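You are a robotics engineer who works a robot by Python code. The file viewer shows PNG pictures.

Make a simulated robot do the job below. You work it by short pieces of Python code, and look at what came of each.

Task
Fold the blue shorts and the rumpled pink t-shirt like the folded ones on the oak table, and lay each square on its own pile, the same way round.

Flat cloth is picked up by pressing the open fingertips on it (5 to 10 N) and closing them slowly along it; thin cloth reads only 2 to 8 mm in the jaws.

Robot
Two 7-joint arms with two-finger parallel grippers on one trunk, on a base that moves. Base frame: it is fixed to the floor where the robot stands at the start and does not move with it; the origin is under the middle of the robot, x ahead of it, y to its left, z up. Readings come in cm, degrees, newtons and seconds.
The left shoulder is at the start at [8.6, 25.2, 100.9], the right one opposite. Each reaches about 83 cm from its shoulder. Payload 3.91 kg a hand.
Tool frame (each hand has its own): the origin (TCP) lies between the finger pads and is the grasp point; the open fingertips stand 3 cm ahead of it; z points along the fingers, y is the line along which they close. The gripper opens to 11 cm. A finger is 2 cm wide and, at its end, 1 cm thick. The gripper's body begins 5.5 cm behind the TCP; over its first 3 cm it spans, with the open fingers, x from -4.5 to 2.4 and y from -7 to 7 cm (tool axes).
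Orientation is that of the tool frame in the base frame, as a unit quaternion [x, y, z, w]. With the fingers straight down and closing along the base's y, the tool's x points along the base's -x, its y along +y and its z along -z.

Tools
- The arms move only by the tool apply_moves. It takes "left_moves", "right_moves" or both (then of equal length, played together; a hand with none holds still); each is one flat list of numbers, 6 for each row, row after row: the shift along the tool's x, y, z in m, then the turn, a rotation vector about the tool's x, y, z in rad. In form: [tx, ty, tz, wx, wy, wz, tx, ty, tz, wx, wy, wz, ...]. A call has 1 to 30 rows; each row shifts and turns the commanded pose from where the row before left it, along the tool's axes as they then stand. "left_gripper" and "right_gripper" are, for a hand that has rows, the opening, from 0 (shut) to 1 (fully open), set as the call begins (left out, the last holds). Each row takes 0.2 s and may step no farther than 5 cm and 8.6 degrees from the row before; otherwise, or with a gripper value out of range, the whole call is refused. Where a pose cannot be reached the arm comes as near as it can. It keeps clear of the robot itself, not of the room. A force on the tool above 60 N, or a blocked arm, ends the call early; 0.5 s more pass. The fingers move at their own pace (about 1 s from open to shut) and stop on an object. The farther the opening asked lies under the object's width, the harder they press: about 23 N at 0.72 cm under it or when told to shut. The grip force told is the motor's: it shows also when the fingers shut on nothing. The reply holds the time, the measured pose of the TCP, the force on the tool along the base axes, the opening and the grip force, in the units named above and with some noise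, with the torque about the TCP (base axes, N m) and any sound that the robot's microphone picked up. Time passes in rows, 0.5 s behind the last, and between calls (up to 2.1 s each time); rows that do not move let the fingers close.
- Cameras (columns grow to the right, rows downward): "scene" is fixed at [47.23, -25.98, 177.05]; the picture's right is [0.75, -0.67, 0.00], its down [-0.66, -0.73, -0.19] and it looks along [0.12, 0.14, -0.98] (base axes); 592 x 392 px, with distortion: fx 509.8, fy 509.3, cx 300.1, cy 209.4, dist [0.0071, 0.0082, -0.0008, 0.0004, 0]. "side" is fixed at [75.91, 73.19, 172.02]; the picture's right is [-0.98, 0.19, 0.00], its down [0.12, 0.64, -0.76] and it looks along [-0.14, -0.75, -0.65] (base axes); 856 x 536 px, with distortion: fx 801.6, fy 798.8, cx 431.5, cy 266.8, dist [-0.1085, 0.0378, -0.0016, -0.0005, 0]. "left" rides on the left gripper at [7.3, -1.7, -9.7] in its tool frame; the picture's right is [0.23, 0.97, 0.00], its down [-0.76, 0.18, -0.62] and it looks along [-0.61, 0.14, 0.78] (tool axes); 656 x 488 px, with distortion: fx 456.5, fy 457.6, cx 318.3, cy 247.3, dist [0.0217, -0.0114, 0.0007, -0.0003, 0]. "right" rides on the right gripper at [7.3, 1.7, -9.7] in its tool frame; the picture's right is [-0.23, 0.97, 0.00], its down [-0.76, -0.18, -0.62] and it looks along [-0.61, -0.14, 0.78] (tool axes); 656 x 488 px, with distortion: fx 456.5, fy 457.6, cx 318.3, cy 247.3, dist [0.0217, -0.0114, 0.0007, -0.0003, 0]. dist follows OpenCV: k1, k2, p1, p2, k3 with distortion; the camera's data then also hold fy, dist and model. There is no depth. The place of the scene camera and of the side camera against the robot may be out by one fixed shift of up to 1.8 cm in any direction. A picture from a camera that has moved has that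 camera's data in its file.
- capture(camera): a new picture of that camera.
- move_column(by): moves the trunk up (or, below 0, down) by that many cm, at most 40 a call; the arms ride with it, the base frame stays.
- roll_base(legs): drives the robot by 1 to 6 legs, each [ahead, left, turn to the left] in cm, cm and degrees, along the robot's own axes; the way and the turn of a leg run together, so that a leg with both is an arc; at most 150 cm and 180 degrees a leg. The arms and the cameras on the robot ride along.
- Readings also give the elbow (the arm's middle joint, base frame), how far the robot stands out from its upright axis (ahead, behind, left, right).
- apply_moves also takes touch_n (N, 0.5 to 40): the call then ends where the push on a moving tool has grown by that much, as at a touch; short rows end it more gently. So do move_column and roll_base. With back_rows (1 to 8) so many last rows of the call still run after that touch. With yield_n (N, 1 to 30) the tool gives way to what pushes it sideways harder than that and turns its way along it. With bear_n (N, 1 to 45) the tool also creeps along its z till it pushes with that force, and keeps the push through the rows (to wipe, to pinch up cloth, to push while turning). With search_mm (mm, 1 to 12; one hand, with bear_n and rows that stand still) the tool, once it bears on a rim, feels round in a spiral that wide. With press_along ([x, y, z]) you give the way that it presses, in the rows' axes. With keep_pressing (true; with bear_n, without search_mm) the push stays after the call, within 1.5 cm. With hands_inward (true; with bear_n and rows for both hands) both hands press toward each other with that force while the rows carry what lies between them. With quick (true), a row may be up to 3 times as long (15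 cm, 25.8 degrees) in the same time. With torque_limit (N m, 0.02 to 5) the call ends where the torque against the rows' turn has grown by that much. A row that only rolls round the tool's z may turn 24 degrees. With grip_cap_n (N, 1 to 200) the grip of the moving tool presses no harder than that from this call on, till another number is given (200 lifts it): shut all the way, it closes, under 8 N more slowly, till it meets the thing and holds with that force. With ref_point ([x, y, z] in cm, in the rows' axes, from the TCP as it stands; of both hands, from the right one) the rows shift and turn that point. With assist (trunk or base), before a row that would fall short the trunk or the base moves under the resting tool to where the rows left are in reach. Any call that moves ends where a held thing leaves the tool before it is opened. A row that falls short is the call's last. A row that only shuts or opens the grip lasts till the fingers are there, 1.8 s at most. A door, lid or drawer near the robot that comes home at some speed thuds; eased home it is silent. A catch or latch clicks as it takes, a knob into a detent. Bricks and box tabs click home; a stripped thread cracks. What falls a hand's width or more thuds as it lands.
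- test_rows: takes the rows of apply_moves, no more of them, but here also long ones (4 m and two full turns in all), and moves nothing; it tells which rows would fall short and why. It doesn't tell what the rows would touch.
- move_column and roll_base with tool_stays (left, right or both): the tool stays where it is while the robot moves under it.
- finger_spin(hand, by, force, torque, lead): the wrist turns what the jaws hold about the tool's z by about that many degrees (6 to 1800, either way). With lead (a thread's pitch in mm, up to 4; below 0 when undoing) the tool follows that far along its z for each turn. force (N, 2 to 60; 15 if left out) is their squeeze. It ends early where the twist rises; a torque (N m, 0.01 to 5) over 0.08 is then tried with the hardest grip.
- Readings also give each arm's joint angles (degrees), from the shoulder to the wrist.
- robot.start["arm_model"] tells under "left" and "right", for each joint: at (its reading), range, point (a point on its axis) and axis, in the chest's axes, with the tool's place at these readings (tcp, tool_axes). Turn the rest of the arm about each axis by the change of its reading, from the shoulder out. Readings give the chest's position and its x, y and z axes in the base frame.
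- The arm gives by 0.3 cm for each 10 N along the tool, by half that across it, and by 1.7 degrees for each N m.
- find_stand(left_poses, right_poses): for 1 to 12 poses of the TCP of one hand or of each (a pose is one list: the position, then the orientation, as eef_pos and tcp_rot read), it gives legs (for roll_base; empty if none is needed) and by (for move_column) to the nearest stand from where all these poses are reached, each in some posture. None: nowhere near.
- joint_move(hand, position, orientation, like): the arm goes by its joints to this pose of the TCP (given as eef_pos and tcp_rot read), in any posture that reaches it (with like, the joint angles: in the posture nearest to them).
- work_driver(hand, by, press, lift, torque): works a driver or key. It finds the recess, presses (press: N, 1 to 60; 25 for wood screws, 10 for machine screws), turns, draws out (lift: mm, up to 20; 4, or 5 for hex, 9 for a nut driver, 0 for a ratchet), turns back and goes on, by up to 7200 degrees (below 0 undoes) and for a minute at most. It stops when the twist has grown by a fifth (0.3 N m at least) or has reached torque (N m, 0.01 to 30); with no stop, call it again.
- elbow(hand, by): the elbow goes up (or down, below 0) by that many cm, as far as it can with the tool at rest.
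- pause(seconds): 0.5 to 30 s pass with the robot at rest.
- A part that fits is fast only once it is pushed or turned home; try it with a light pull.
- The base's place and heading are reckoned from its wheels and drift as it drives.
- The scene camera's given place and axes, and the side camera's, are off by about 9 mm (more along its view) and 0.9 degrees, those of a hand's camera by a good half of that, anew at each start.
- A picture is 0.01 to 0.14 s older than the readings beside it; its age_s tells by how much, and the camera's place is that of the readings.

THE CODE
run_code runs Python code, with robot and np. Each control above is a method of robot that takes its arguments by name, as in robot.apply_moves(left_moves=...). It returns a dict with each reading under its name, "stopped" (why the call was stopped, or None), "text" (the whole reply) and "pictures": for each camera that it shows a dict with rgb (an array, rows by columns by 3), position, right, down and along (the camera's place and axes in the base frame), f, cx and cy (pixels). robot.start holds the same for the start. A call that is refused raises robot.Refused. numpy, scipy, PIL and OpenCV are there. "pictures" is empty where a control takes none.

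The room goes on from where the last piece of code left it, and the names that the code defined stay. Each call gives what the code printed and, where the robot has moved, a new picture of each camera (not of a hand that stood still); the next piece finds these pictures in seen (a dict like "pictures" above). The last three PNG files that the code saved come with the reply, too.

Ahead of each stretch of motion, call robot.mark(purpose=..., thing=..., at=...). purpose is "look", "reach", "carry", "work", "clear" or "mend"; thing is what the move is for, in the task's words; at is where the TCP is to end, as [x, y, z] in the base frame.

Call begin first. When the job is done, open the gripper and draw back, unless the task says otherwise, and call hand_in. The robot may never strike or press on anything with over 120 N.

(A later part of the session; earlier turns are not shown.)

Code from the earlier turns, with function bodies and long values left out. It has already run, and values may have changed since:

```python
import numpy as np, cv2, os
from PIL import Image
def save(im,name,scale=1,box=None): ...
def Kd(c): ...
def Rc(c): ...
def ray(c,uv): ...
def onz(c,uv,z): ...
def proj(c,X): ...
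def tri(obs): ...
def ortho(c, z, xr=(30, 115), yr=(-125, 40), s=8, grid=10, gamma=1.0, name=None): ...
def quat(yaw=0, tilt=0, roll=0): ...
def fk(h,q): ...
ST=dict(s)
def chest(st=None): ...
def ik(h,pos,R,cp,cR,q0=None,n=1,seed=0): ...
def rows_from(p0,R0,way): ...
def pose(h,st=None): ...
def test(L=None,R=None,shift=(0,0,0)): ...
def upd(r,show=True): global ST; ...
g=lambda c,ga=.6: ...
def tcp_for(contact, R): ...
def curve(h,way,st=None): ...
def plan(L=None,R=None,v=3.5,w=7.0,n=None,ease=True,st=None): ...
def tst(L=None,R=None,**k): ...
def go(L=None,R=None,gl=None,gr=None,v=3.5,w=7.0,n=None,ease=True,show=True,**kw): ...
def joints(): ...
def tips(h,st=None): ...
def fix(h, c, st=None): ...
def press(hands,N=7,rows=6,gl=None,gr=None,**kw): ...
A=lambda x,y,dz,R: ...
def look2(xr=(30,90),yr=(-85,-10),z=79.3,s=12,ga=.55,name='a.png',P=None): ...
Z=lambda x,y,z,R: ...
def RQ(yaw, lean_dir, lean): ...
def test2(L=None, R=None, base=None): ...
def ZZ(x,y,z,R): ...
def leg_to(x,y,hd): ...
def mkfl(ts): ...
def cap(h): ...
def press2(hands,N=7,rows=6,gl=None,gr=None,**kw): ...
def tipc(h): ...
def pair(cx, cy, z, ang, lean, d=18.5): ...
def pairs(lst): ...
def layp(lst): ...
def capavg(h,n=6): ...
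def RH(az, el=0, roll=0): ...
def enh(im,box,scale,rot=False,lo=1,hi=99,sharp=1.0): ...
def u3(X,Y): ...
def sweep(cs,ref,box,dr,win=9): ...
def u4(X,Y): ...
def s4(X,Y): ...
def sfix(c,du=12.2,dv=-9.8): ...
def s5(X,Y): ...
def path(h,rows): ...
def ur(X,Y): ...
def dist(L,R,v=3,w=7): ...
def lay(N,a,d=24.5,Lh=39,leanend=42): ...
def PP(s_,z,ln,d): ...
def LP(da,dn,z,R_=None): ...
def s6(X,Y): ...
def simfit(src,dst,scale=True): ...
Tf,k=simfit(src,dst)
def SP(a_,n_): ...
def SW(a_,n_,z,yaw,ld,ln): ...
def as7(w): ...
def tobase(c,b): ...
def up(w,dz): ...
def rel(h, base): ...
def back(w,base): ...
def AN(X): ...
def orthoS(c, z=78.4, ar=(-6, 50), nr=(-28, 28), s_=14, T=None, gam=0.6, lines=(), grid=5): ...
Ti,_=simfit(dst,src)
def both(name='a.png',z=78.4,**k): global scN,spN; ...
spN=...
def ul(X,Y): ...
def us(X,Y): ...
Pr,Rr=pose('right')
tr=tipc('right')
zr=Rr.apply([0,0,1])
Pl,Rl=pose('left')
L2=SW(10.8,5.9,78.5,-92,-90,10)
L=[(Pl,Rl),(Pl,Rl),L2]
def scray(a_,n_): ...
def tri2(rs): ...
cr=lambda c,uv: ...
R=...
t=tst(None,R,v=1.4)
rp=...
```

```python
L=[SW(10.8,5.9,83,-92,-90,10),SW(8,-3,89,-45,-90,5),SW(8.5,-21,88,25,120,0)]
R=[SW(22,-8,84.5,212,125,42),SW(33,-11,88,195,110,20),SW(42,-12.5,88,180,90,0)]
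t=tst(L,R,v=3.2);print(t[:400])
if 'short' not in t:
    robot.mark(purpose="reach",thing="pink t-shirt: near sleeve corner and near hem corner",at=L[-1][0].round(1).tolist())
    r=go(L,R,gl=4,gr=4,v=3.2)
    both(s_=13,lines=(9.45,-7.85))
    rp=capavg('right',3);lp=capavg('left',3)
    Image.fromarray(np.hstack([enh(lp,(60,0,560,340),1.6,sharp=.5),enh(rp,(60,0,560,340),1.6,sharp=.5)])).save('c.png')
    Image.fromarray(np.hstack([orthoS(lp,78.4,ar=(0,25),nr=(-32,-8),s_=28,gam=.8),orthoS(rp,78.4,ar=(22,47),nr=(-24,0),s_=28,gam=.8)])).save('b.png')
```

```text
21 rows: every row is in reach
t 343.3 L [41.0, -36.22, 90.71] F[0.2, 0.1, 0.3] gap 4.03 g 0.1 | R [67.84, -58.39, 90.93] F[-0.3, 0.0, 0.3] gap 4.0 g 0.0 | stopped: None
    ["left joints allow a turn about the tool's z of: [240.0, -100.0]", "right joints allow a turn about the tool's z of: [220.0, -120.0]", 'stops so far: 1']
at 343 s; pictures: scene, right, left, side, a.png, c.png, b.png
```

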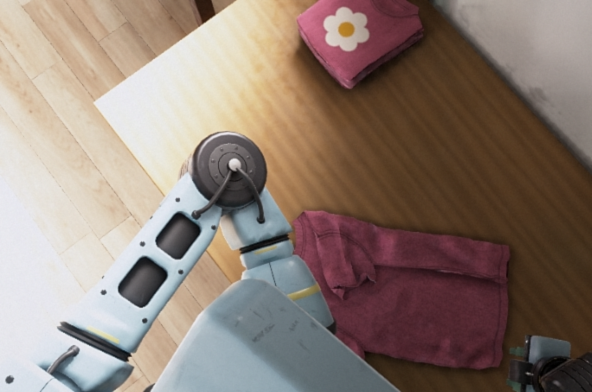

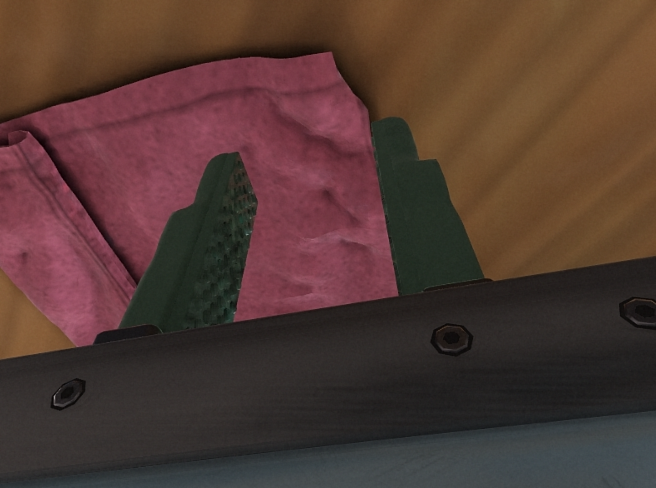

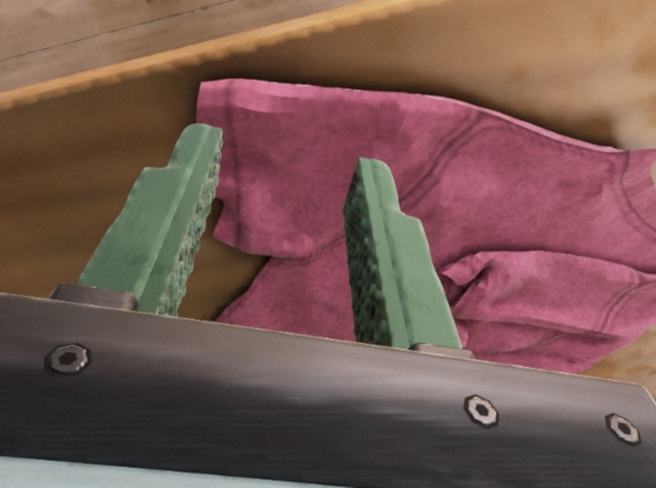

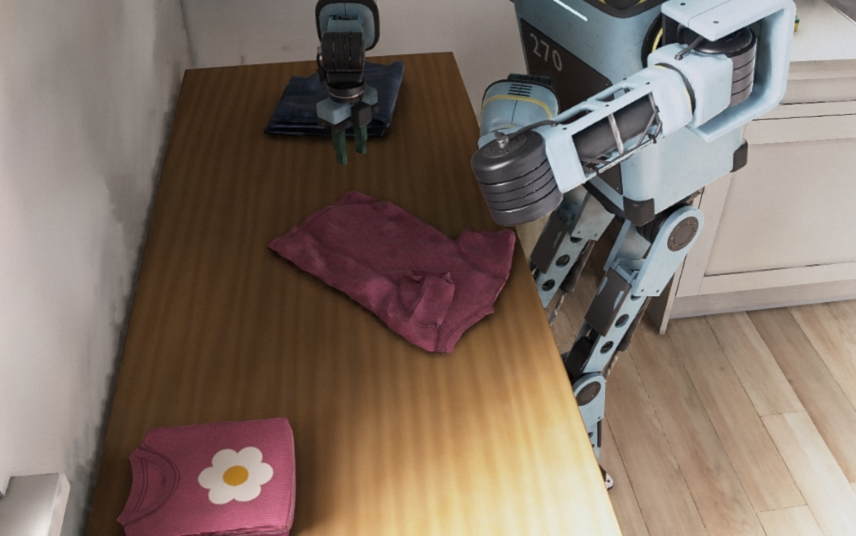

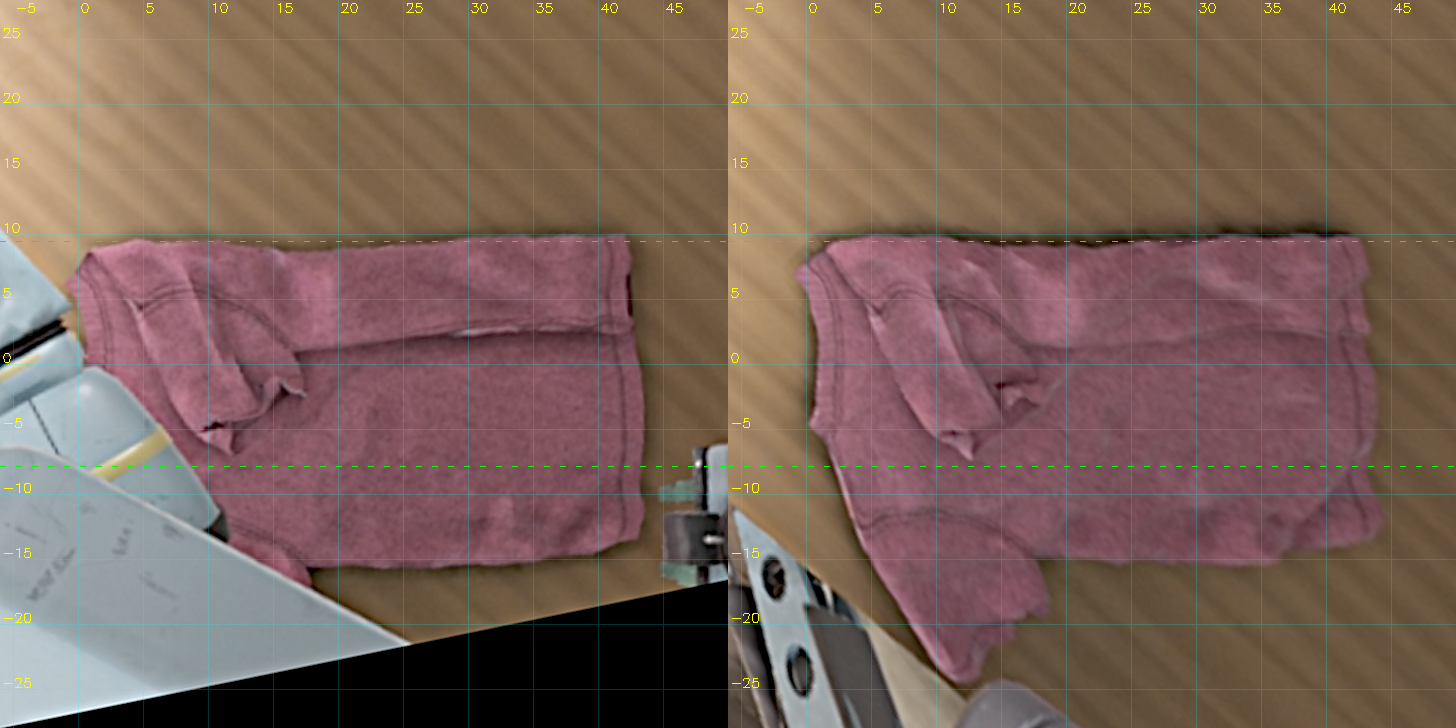

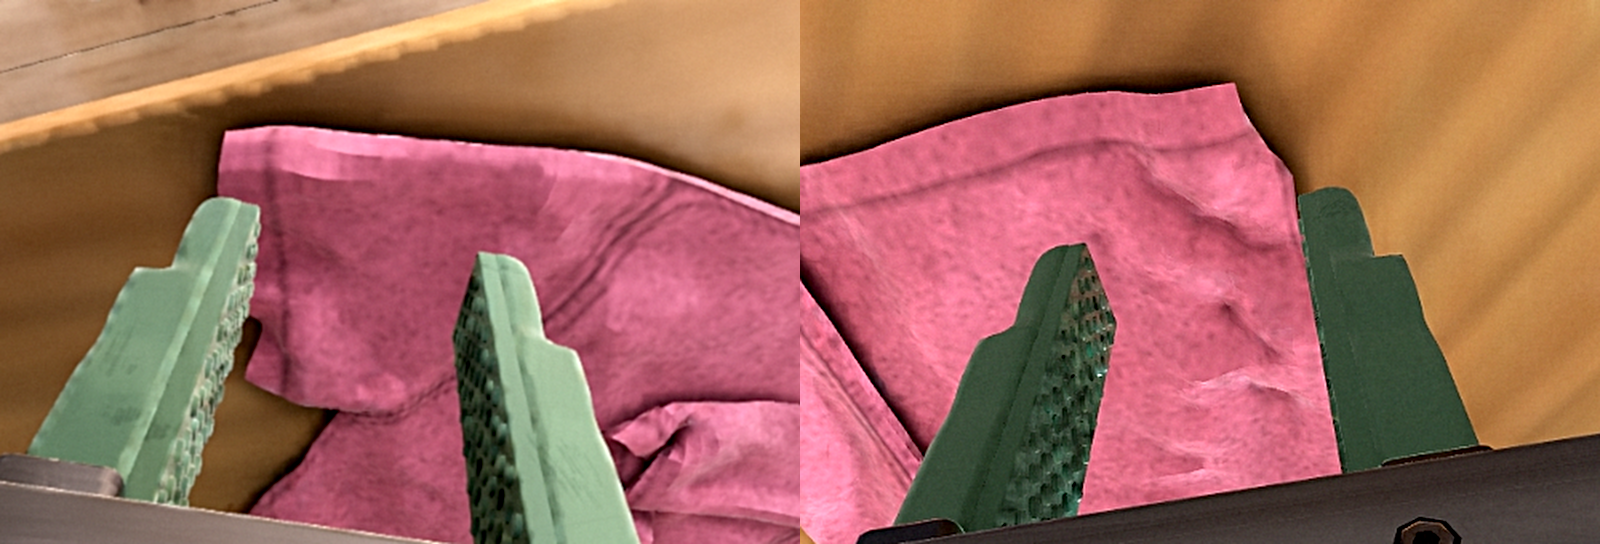

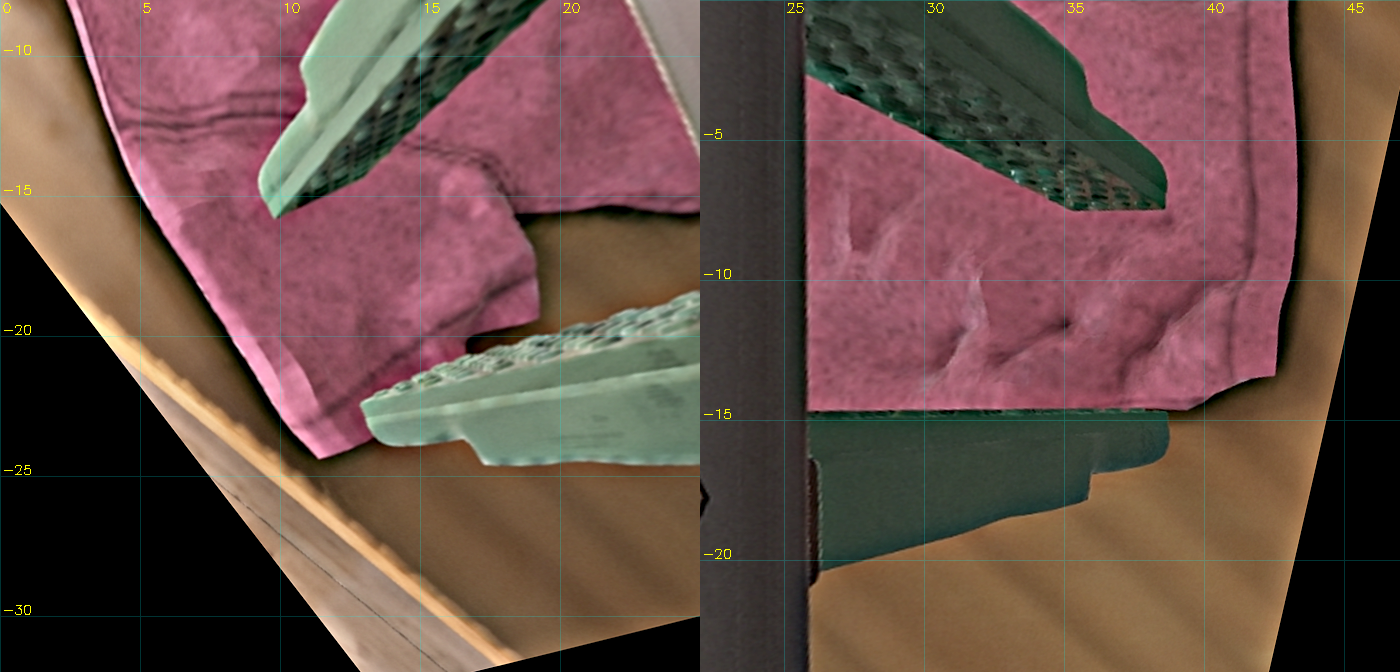

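```python
GL=SW(11.65,-22.7,78.45,30,0,0);GR=SW(41.1,-13.1,78.65,178,0,0)
t=tst([up(GL,4),GL],[up(GR,4),GR],v=2.3);print(t[:300])
if 'short' not in t:
    r=go([up(GL,4),GL],[up(GR,4),GR],gl=3.6,gr=3.1,v=2.3)
    r=press(['left','right'],5,4)
    lp=cap('left');rp=cap('right')
    Image.fromarray(np.hstack([enh(lp,(110,0,470,330),2,sharp=.3),enh(rp,(130,0,490,330),2,sharp=.3)])).save('b.png')
    print(tipc('left'),tipc('right'))
```

```text
7 rows: every row is in reach
t 345.2 L [41.62, -39.99, 81.48] F[0.2, 0.4, 0.0] gap 3.6 g 0.0 | R [66.8, -58.03, 81.61] F[-0.5, -0.4, 1.0] gap 3.1 g 0.0 | stopped: None
    ["left joints allow a turn about the tool's z of: [140.0, -130.0]", "right joints allow a turn about the tool's z of: [270.0, -130.0]", 'stops so far: 1']
t 346.1 L [41.66, -40.0, 81.23] F[0.6, 1.0, 4.9] gap 3.63 g 0.3 | R [66.81, -58.04, 81.5] F[-0.6, -1.2, 5.4] gap 3.1 g 0.0 | stopped: None
    ["left joints allow a turn about the tool's z of: [140.0, -140.0]", "right joints allow a turn about the tool's z of: [270.0, -130.0]", 'stops so far: 1']
[ 41.66 -39.98  78.23] [ 66.81 -58.05  78.5 ]
at 346 s; pictures: scene, right, left, side, b.png
```

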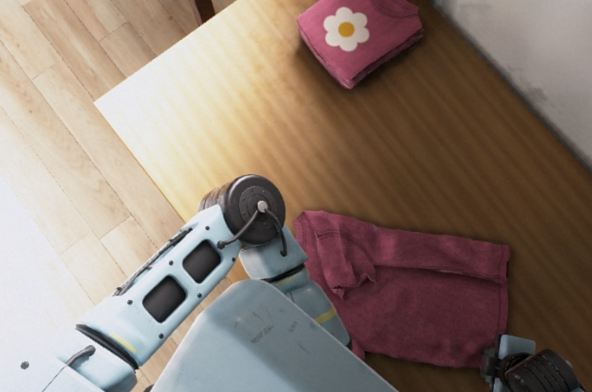

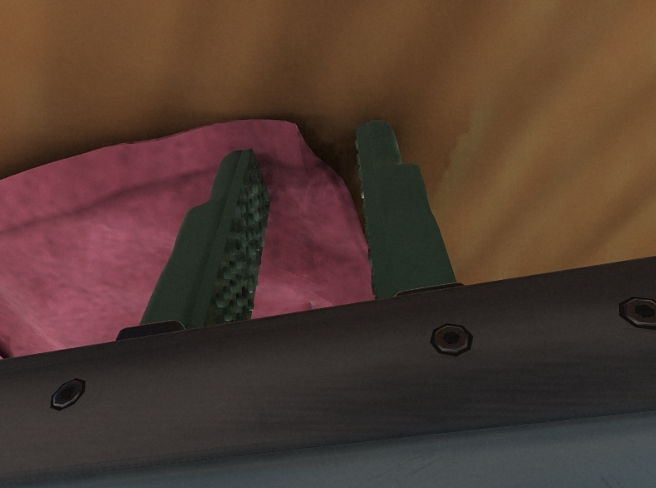

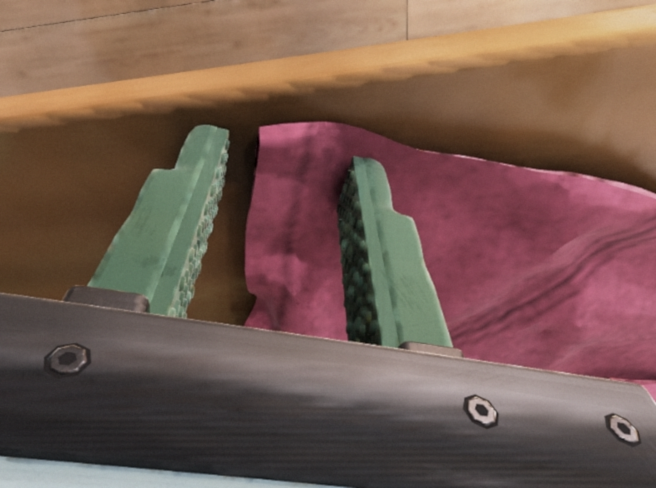

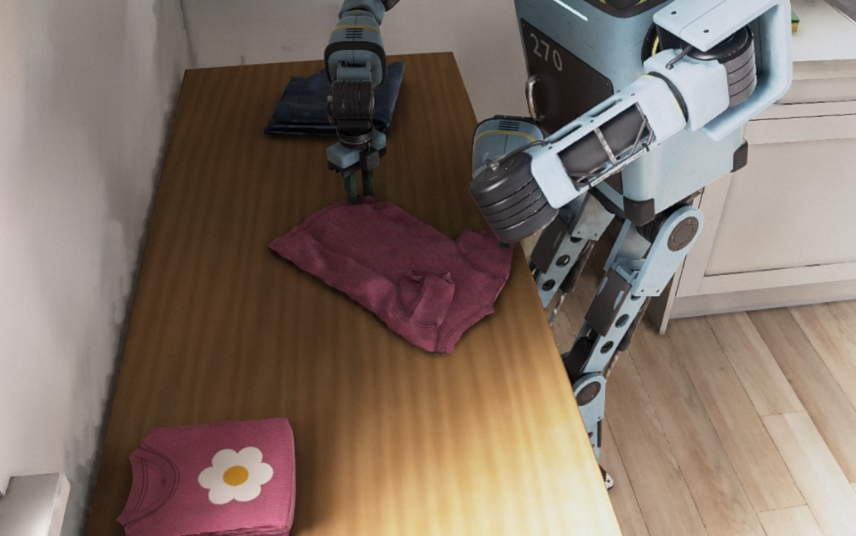

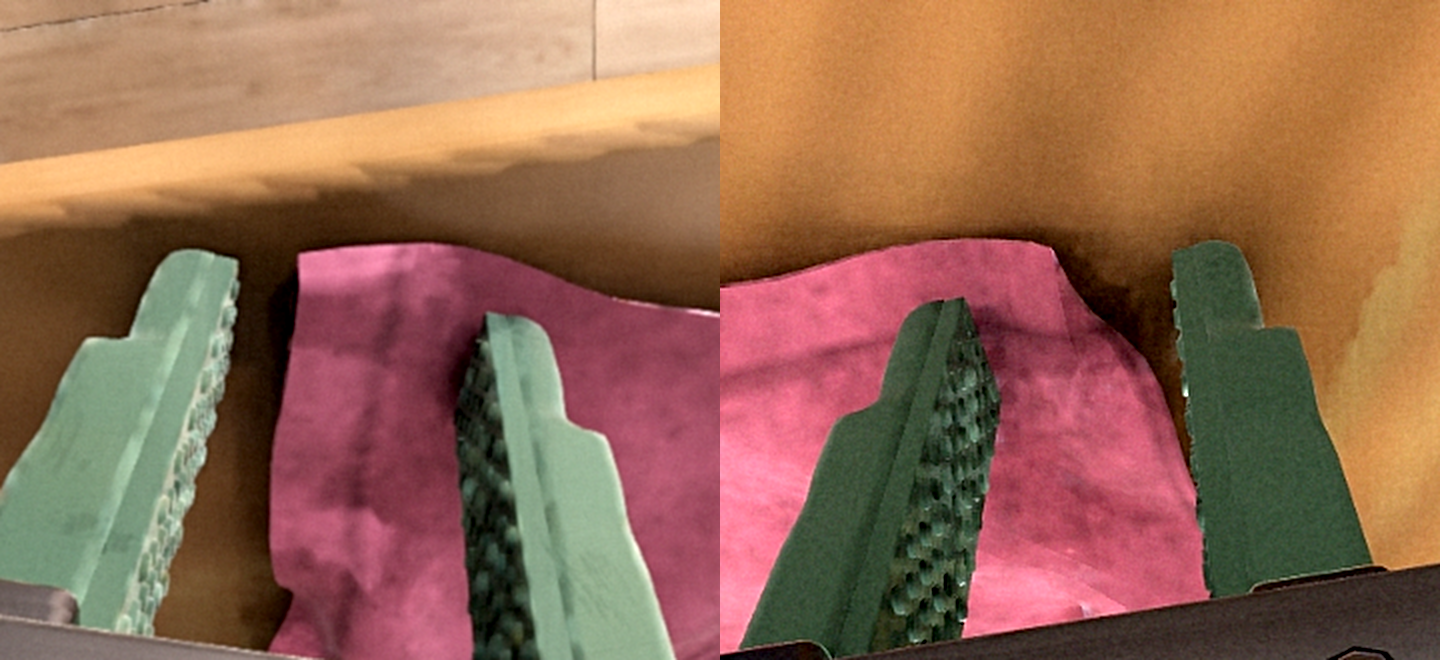

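```python
print(pose('left'),pose('right'))
```

```text
(array([ 41.66, -40.  ,  81.23]), Rotation.from_matrix(array([[-0.92,  0.4 , -0.  ],
                            [ 0.4 ,  0.92,  0.01],
                            [ 0.  ,  0.01, -1.  ]]))) (array([ 66.81, -58.04,  81.5 ]), Rotation.from_matrix(array([[ 0.56, -0.83, -0.  ],
                            [-0.83, -0.56, -0.  ],
                            [ 0.  ,  0.  , -1.  ]])))
at 346 s; pictures: none, as the robot has not moved
```

```python
both(s_=13,lines=(9.45,-7.85))
cl=capavg('left',4);cr=capavg('right',4)
Image.fromarray(np.hstack([enh(cl,(0,0,656,488),1.2),enh(cr,(0,0,656,488),1.2)])).save('b.png')
print(ST['left_gripper'] if 'left_gripper' in ST else list(ST.keys()))
```

```text
['stopped', 'text', 'clock', 'left_eef_pos', 'left_tcp_rot', 'left_wrist_force', 'left_moment', 'left_finger_gap', 'left_grip_force', 'left_joint angles', 'left_elbow', 'right_eef_pos', 'right_tcp_rot', 'right_wrist_force', 'right_moment', 'right_finger_gap', 'right_grip_force', 'right_joint angles', 'right_elbow', 'trunk travel left (down, up)', 'robot x, y, heading', 'stands out', 'chest position', 'chest axes', 'pictures', 'arm_model', "left joints allow a turn about the tool's z of", "right joints allow a turn about the tool's z of", 'left_mean force', 'right_mean force', 'stops so far', 'stopped in leg 1', 'cut short', 'left_still pressing with', 'stopped in row 8 (right hand)']
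at 346 s; pictures: a.png, b.png
```

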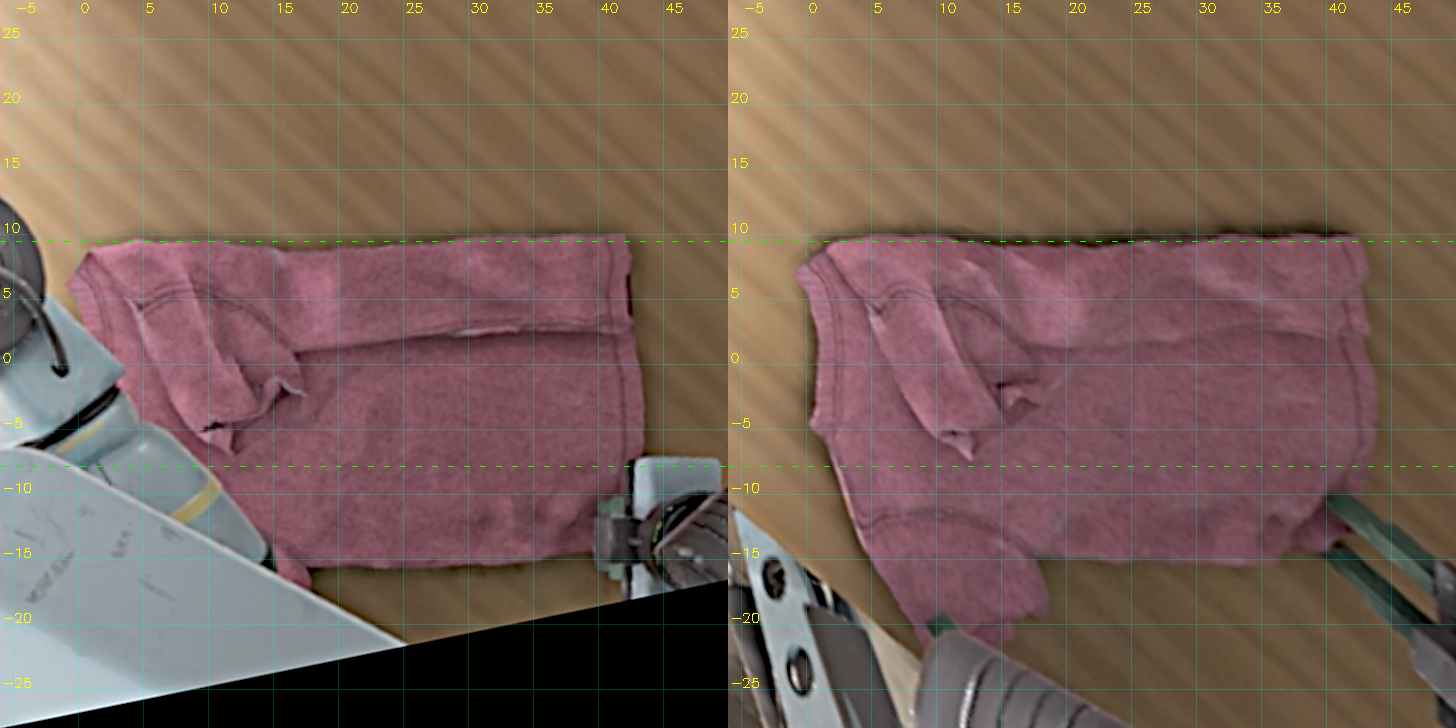

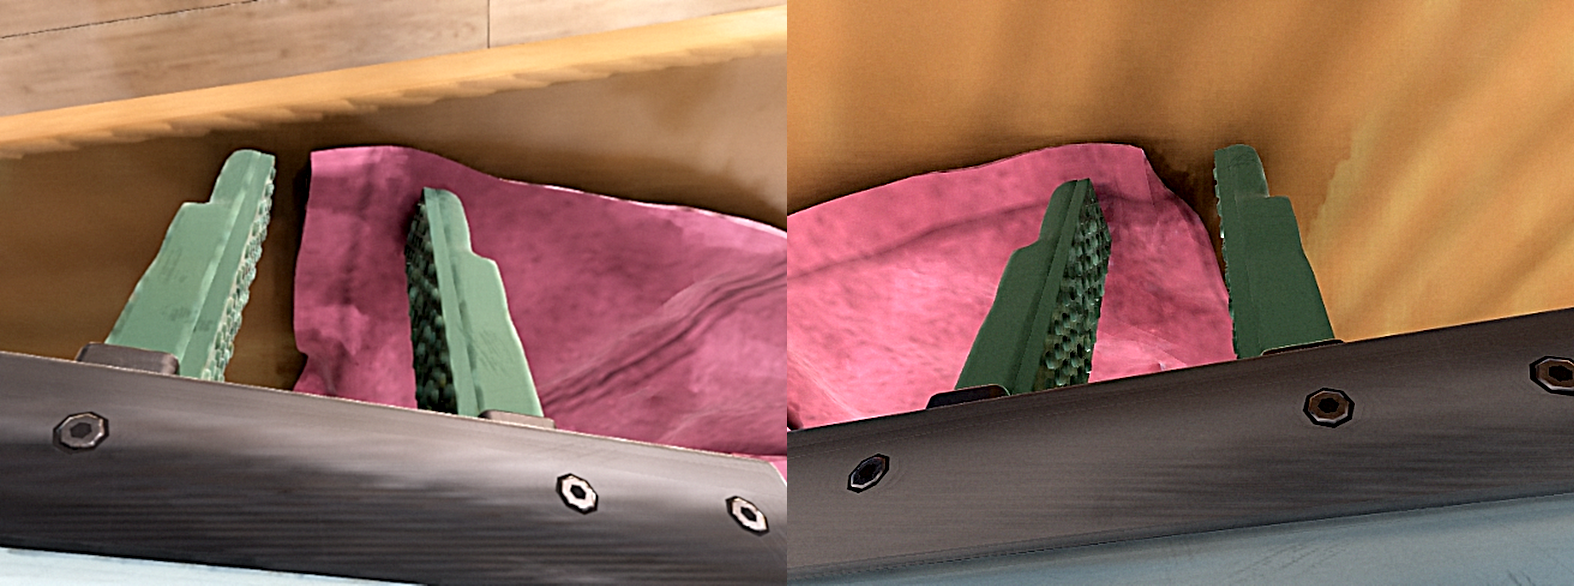

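```python
robot.mark(purpose='reach',thing='pink t-shirt: near sleeve and hem corner',at=[float(x) for x in pose('left')[0].round(1)])
Lm=[0,0.004,0,0,0,0]*3+[0.]*6*4
Rm=[0,-0.003,0,0,0,0]*3+[0.]*6*4
r=upd(robot.apply_moves(left_moves=Lm,right_moves=Rm,left_gripper=0,right_gripper=0,bear_n=5,grip_cap_n=200))
for h in('left','right'): print(h,AN(tipc(h)[:2]),tipc(h)[2])
cl=capavg('left',3);cr=capavg('right',3)
Image.fromarray(np.hstack([enh(cl,(0,0,656,488),1.2),enh(cr,(0,0,656,488),1.2)])).save('b.png')
```

```text
t 347.7 L [42.13, -38.94, 81.25] F[-0.7, -0.6, 5.1] gap 0.28 g 22.9 | R [67.51, -57.56, 81.53] F[-1.4, -1.1, 5.3] gap 0.25 g 23.1 | stopped: None
    ["left joints allow a turn about the tool's z of: [150.0, -140.0]", "right joints allow a turn about the tool's z of: [270.0, -130.0]", 'stops so far: 1']
left [ 11.11 -21.74] 78.25002997356331
right [ 41.14 -12.25] 78.53000599711538
at 348 s; pictures: scene, right, left, side, b.png
```

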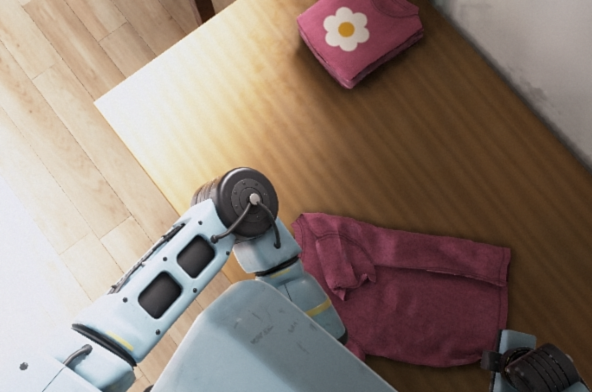

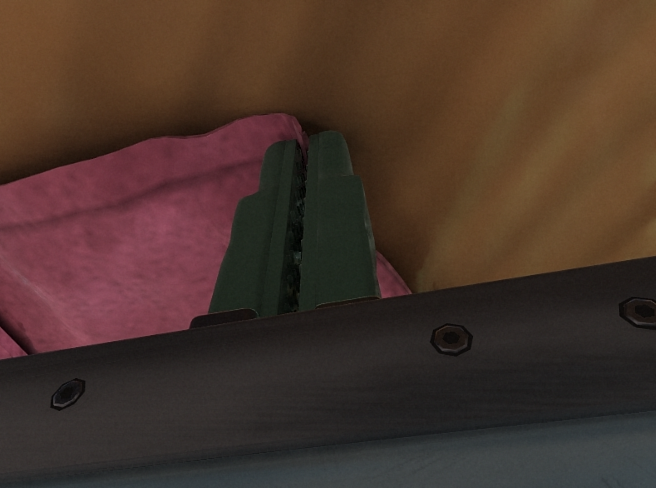

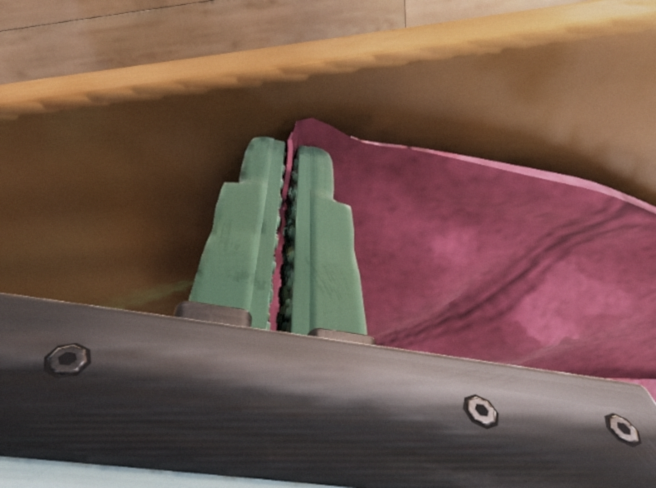

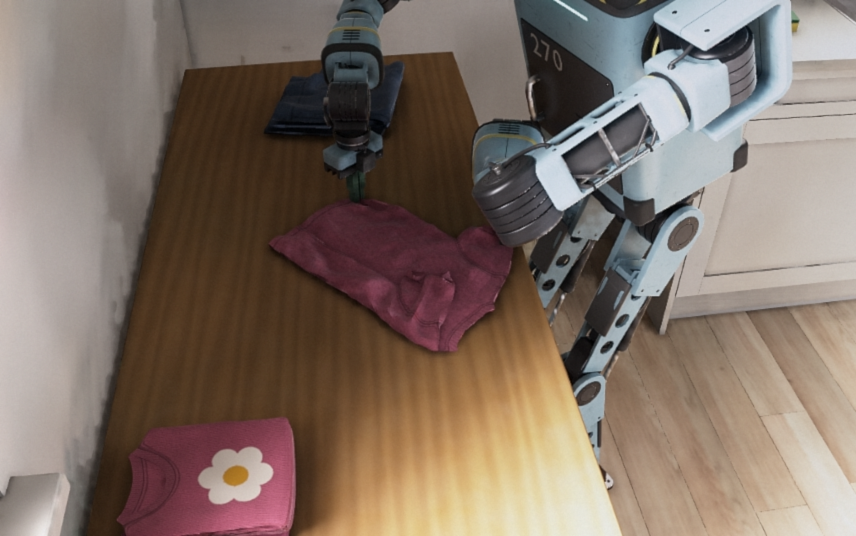

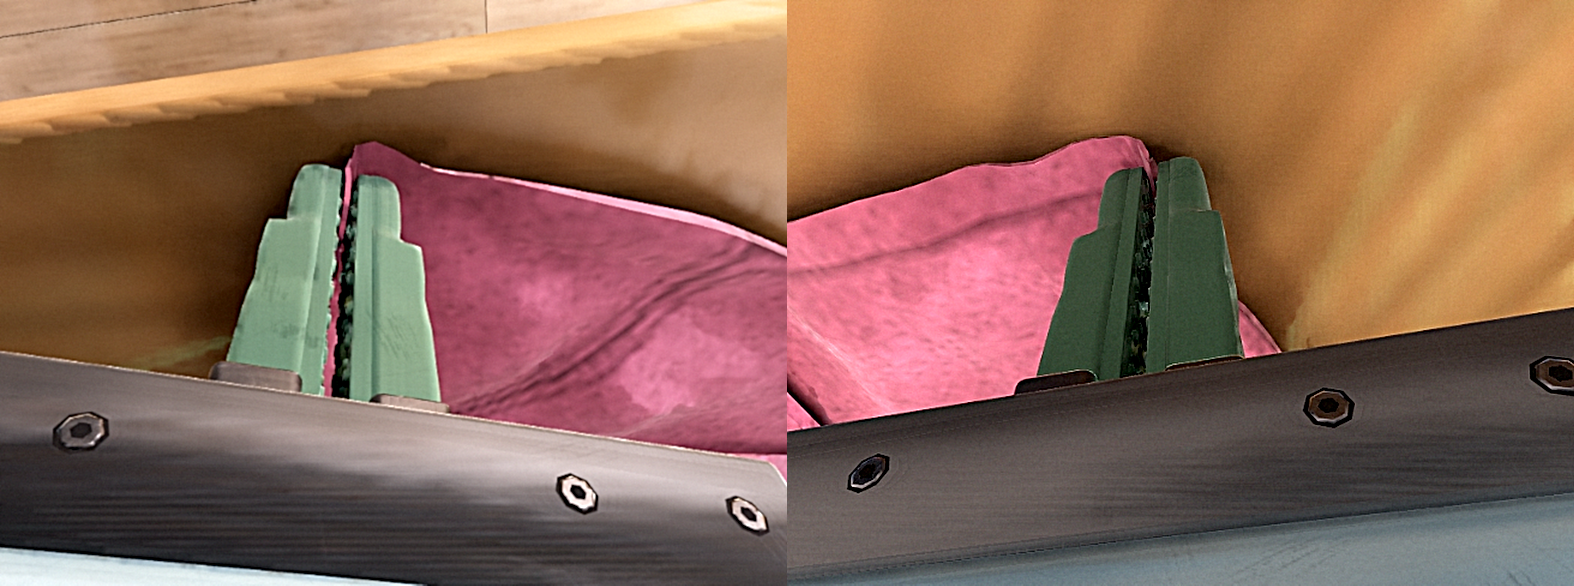

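```python
L=[SW(10.95,-19.3,81.6,24,238,0),SW(10.7,-14,86.6,12,238,6),SW(10.4,-8.2,90.3,-2,238,16),SW(10.3,-2.6,86.6,-18,238,27),SW(10.3,3.0,82.0,-32,238,36)]
Rr=[SW(41.15,-11.4,79.6,178,270,3),SW(41.2,-9.8,81.0,179,270,12),SW(41.2,-8.1,81.9,180,270,23),SW(41.2,-6.3,81.3,180,270,35),SW(41.2,-4.6,80.5,180,270,45)]
print(tst(L,Rr,v=2.2,w=5))
L2=L+[SW(10.3,6.3,81.0,-32,238,45)];R2=Rr+[SW(41.2,-2.8,80.1,180,270,45)]
print(tst(L2,R2,v=2.5,w=5))
```

```text
19 rows: every row is in reach
20 rows: right hand would fall short: row 19, 20 (row 19: the arm is stretched; short by 0.4 cm and 0.0 degrees; the last pose is in reach with the trunk moved by -10.0 cm; with assist the robot looks for a place from which the rows are in reach)
at 348 s; pictures: scene, side
```

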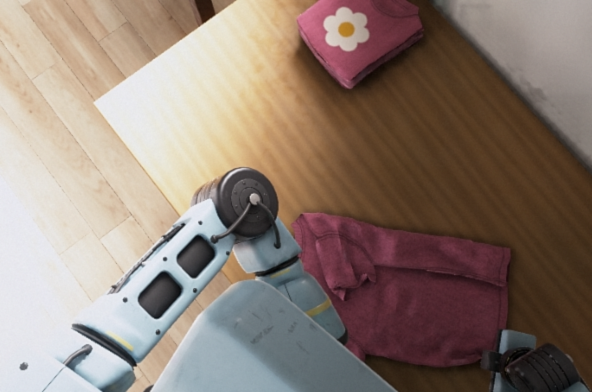

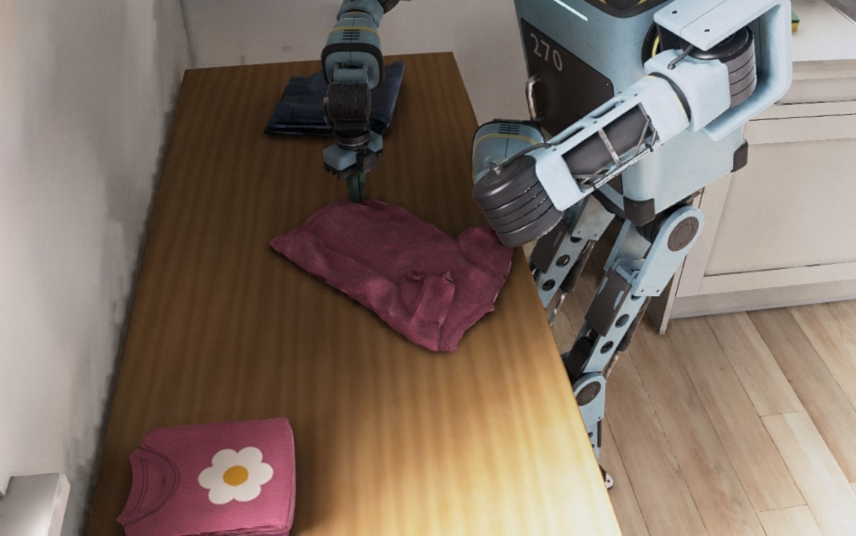

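```python
robot.mark(purpose='work',thing='pink t-shirt: fold the near side over',at=[float(x) for x in L[-1][0].round(1)])
Rr=[SW(41.15,-11.4,79.6,178,270,3),SW(41.2,-9.8,81.0,179,270,11),SW(41.2,-8.1,81.9,180,270,21),SW(41.2,-6.3,81.3,180,270,31),SW(41.2,-4.6,80.5,180,270,40)]
go(L[:3],Rr[:3],v=2.2,w=5)
both(s_=13,lines=(9.45,-7.85))
cl=capavg('left',3);cr=capavg('right',3)
Image.fromarray(np.hstack([enh(cl,(0,0,656,488),1.2),enh(cr,(0,0,656,488),1.2)])).save('b.png')
Image.fromarray(enh(spN,(250,150,560,380),4)).save('c.png')
```

```text
t 350.3 L [53.42, -30.16, 93.07] F[0.2, 0.6, 0.2] gap 0.25 g 23.3 | R [71.87, -54.58, 84.49] F[0.0, 0.6, 1.1] gap 0.25 g 23.3 | stopped: None
    ["left joints allow a turn about the tool's z of: [190.0, -180.0]", "right joints allow a turn about the tool's z of: [230.0, -110.0]", 'stops so far: 1']
at 351 s; pictures: scene, right, left, side, a.png, b.png, c.png
```

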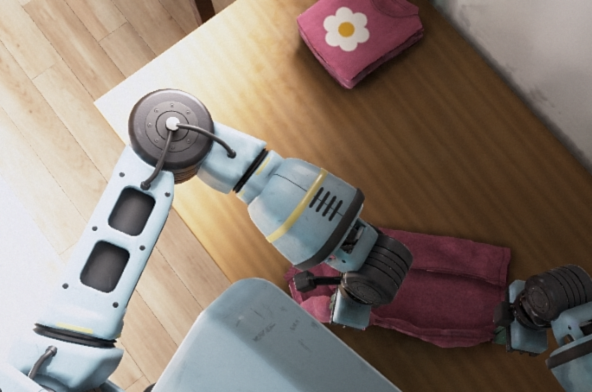

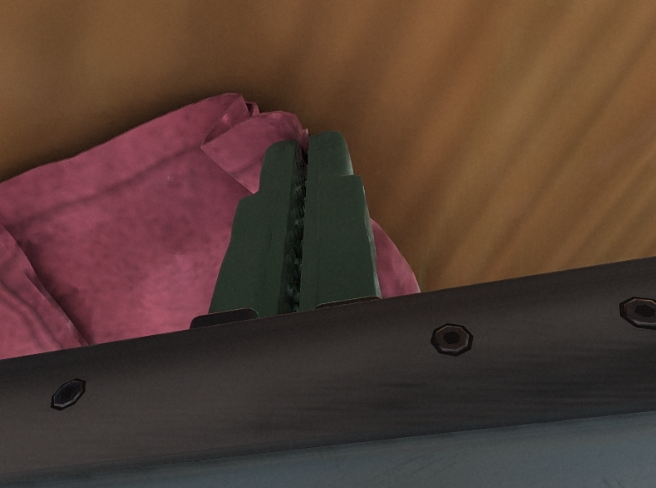

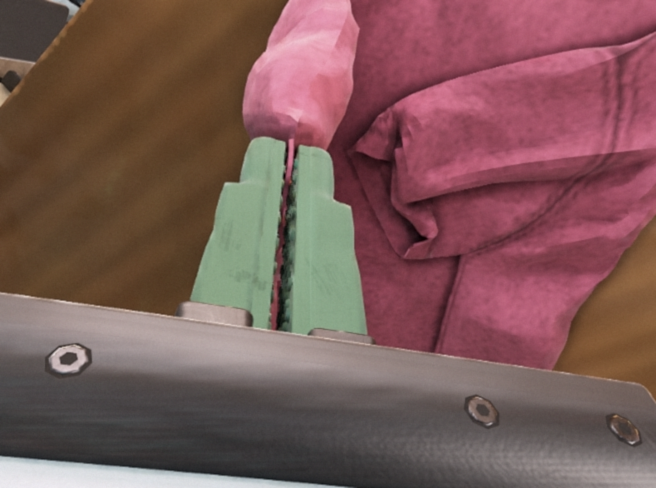

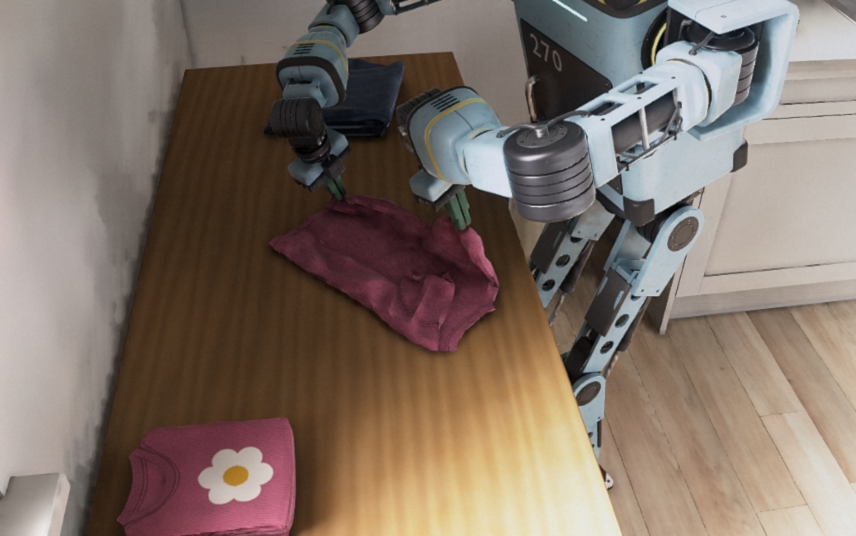

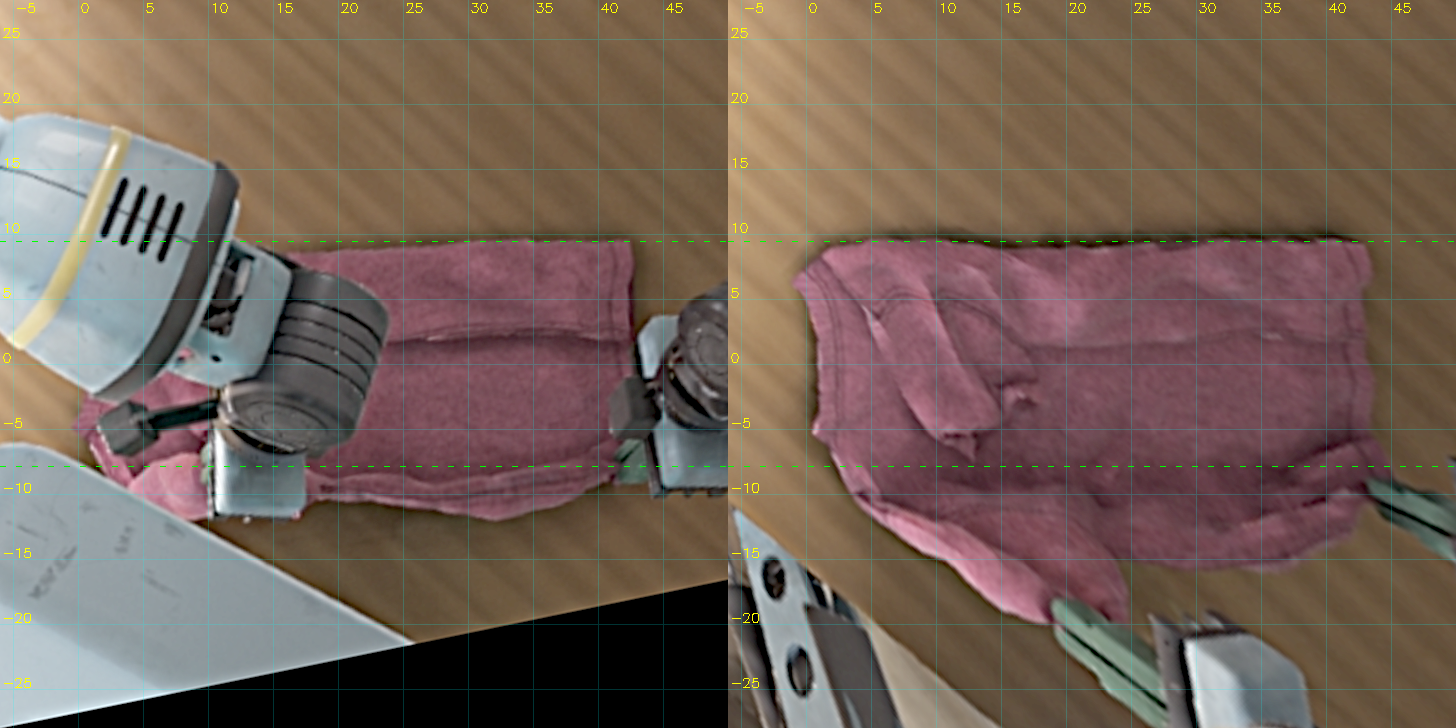

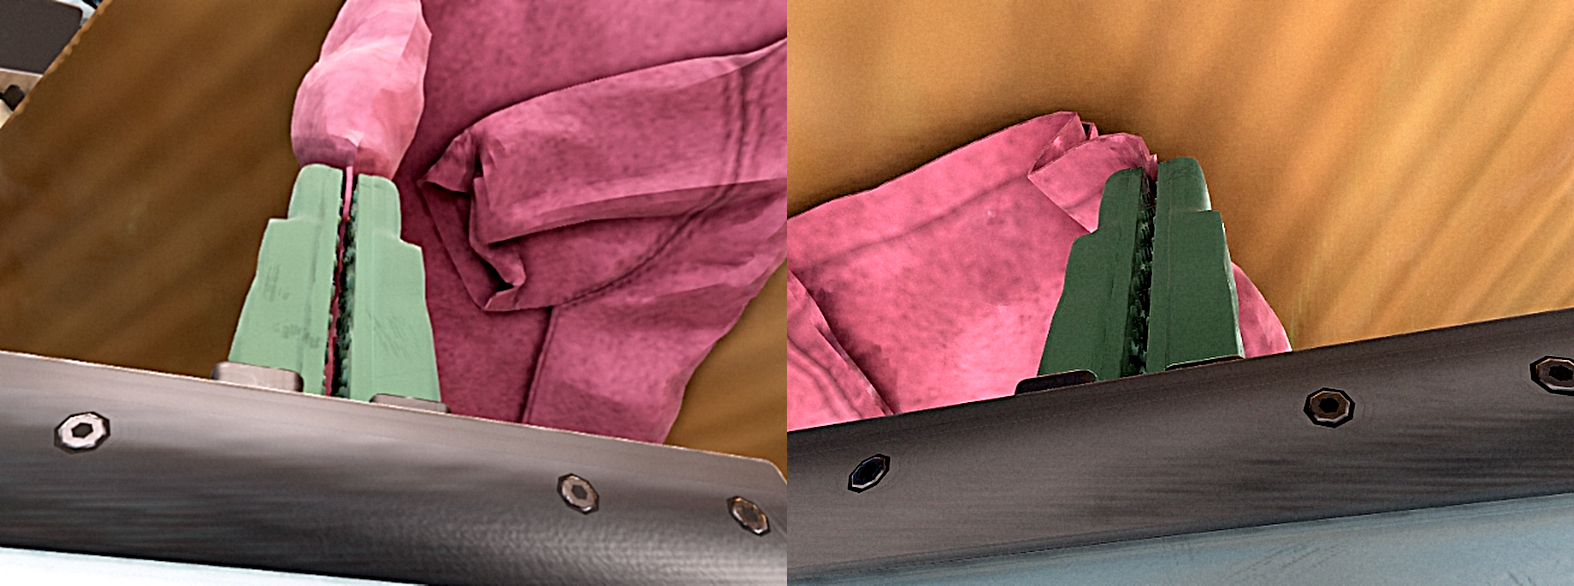

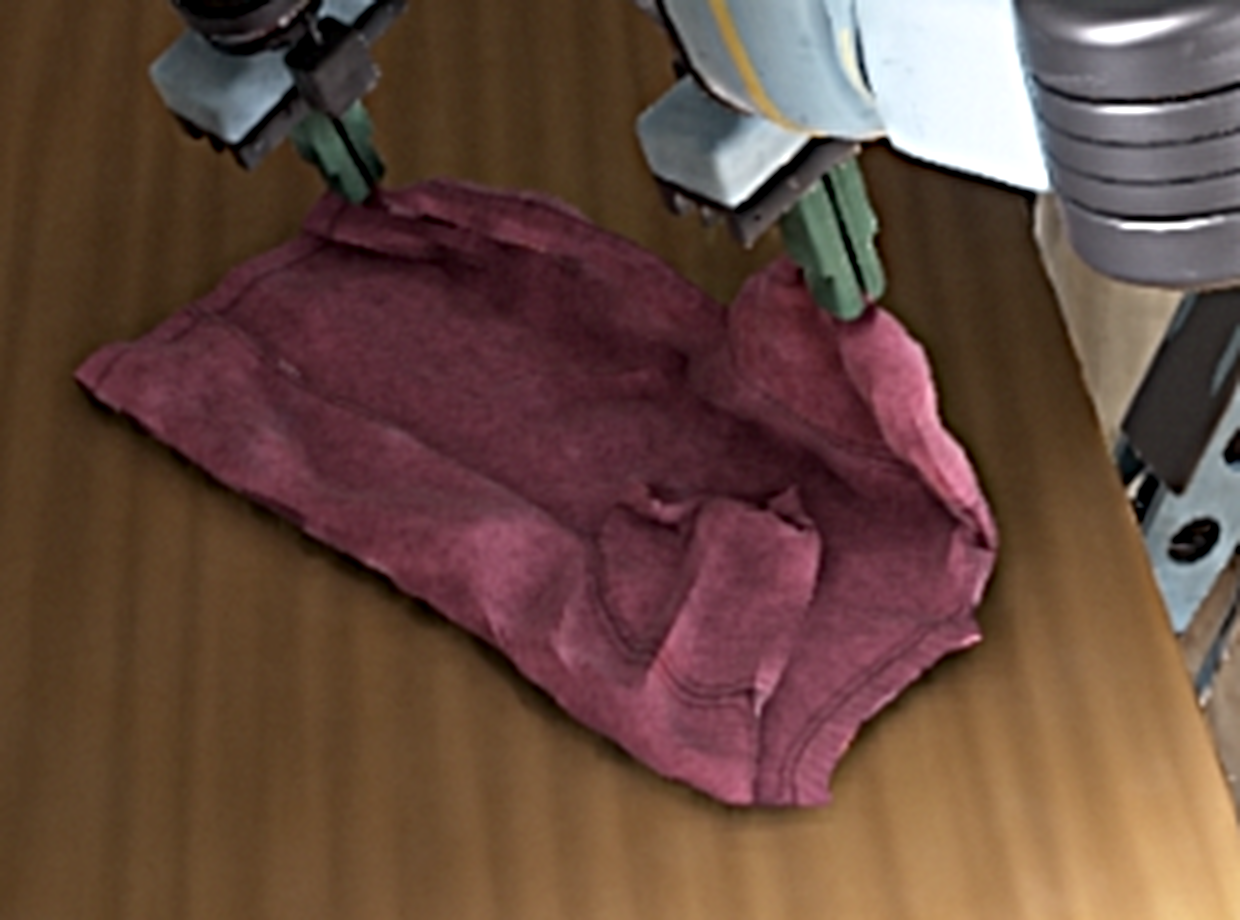

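```python
cr=capavg('right',8)
Image.fromarray(enh(cr,(130,50,430,300),4)).save('b.png')
for nm,u,z in [('hem outer',(237,94),78.6),('hem 2',(256,104),79),('pleat tip',(201,147),80),('hem left',(130,128),78.4),('hem left2',(0,182),78.4),('top',(283,112),81)]:
    for zz in (z-1,z,z+1):
        print(nm,zz,AN(onz(cr,u,zz)[:2]).round(1),end=' | ')
    print()
```

```text
hem outer 77.6 [42.9 -7.1] | hem outer 78.6 [43.2 -7. ] | hem outer 79.6 [43.5 -6.9] | 
hem 2 78 [42.4 -7.6] | hem 2 79 [42.8 -7.5] | hem 2 80 [43.1 -7.3] | 
pleat tip 79 [42.  -5.2] | pleat tip 80 [42.4 -5.2] | pleat tip 81 [42.8 -5.2] | 
hem left 77.4 [43.  -3.2] | hem left 78.4 [43.3 -3.3] | hem left 79.4 [43.6 -3.4] | 
hem left2 77.4 [42.8  1.4] | hem left2 78.4 [43.1  1. ] | hem left2 79.4 [43.4  0.6] | 
top 80 [42.6 -8.1] | top 81 [42.9 -7.9] | top 82 [43.3 -7.7] |
at 351 s; pictures: b.png
```

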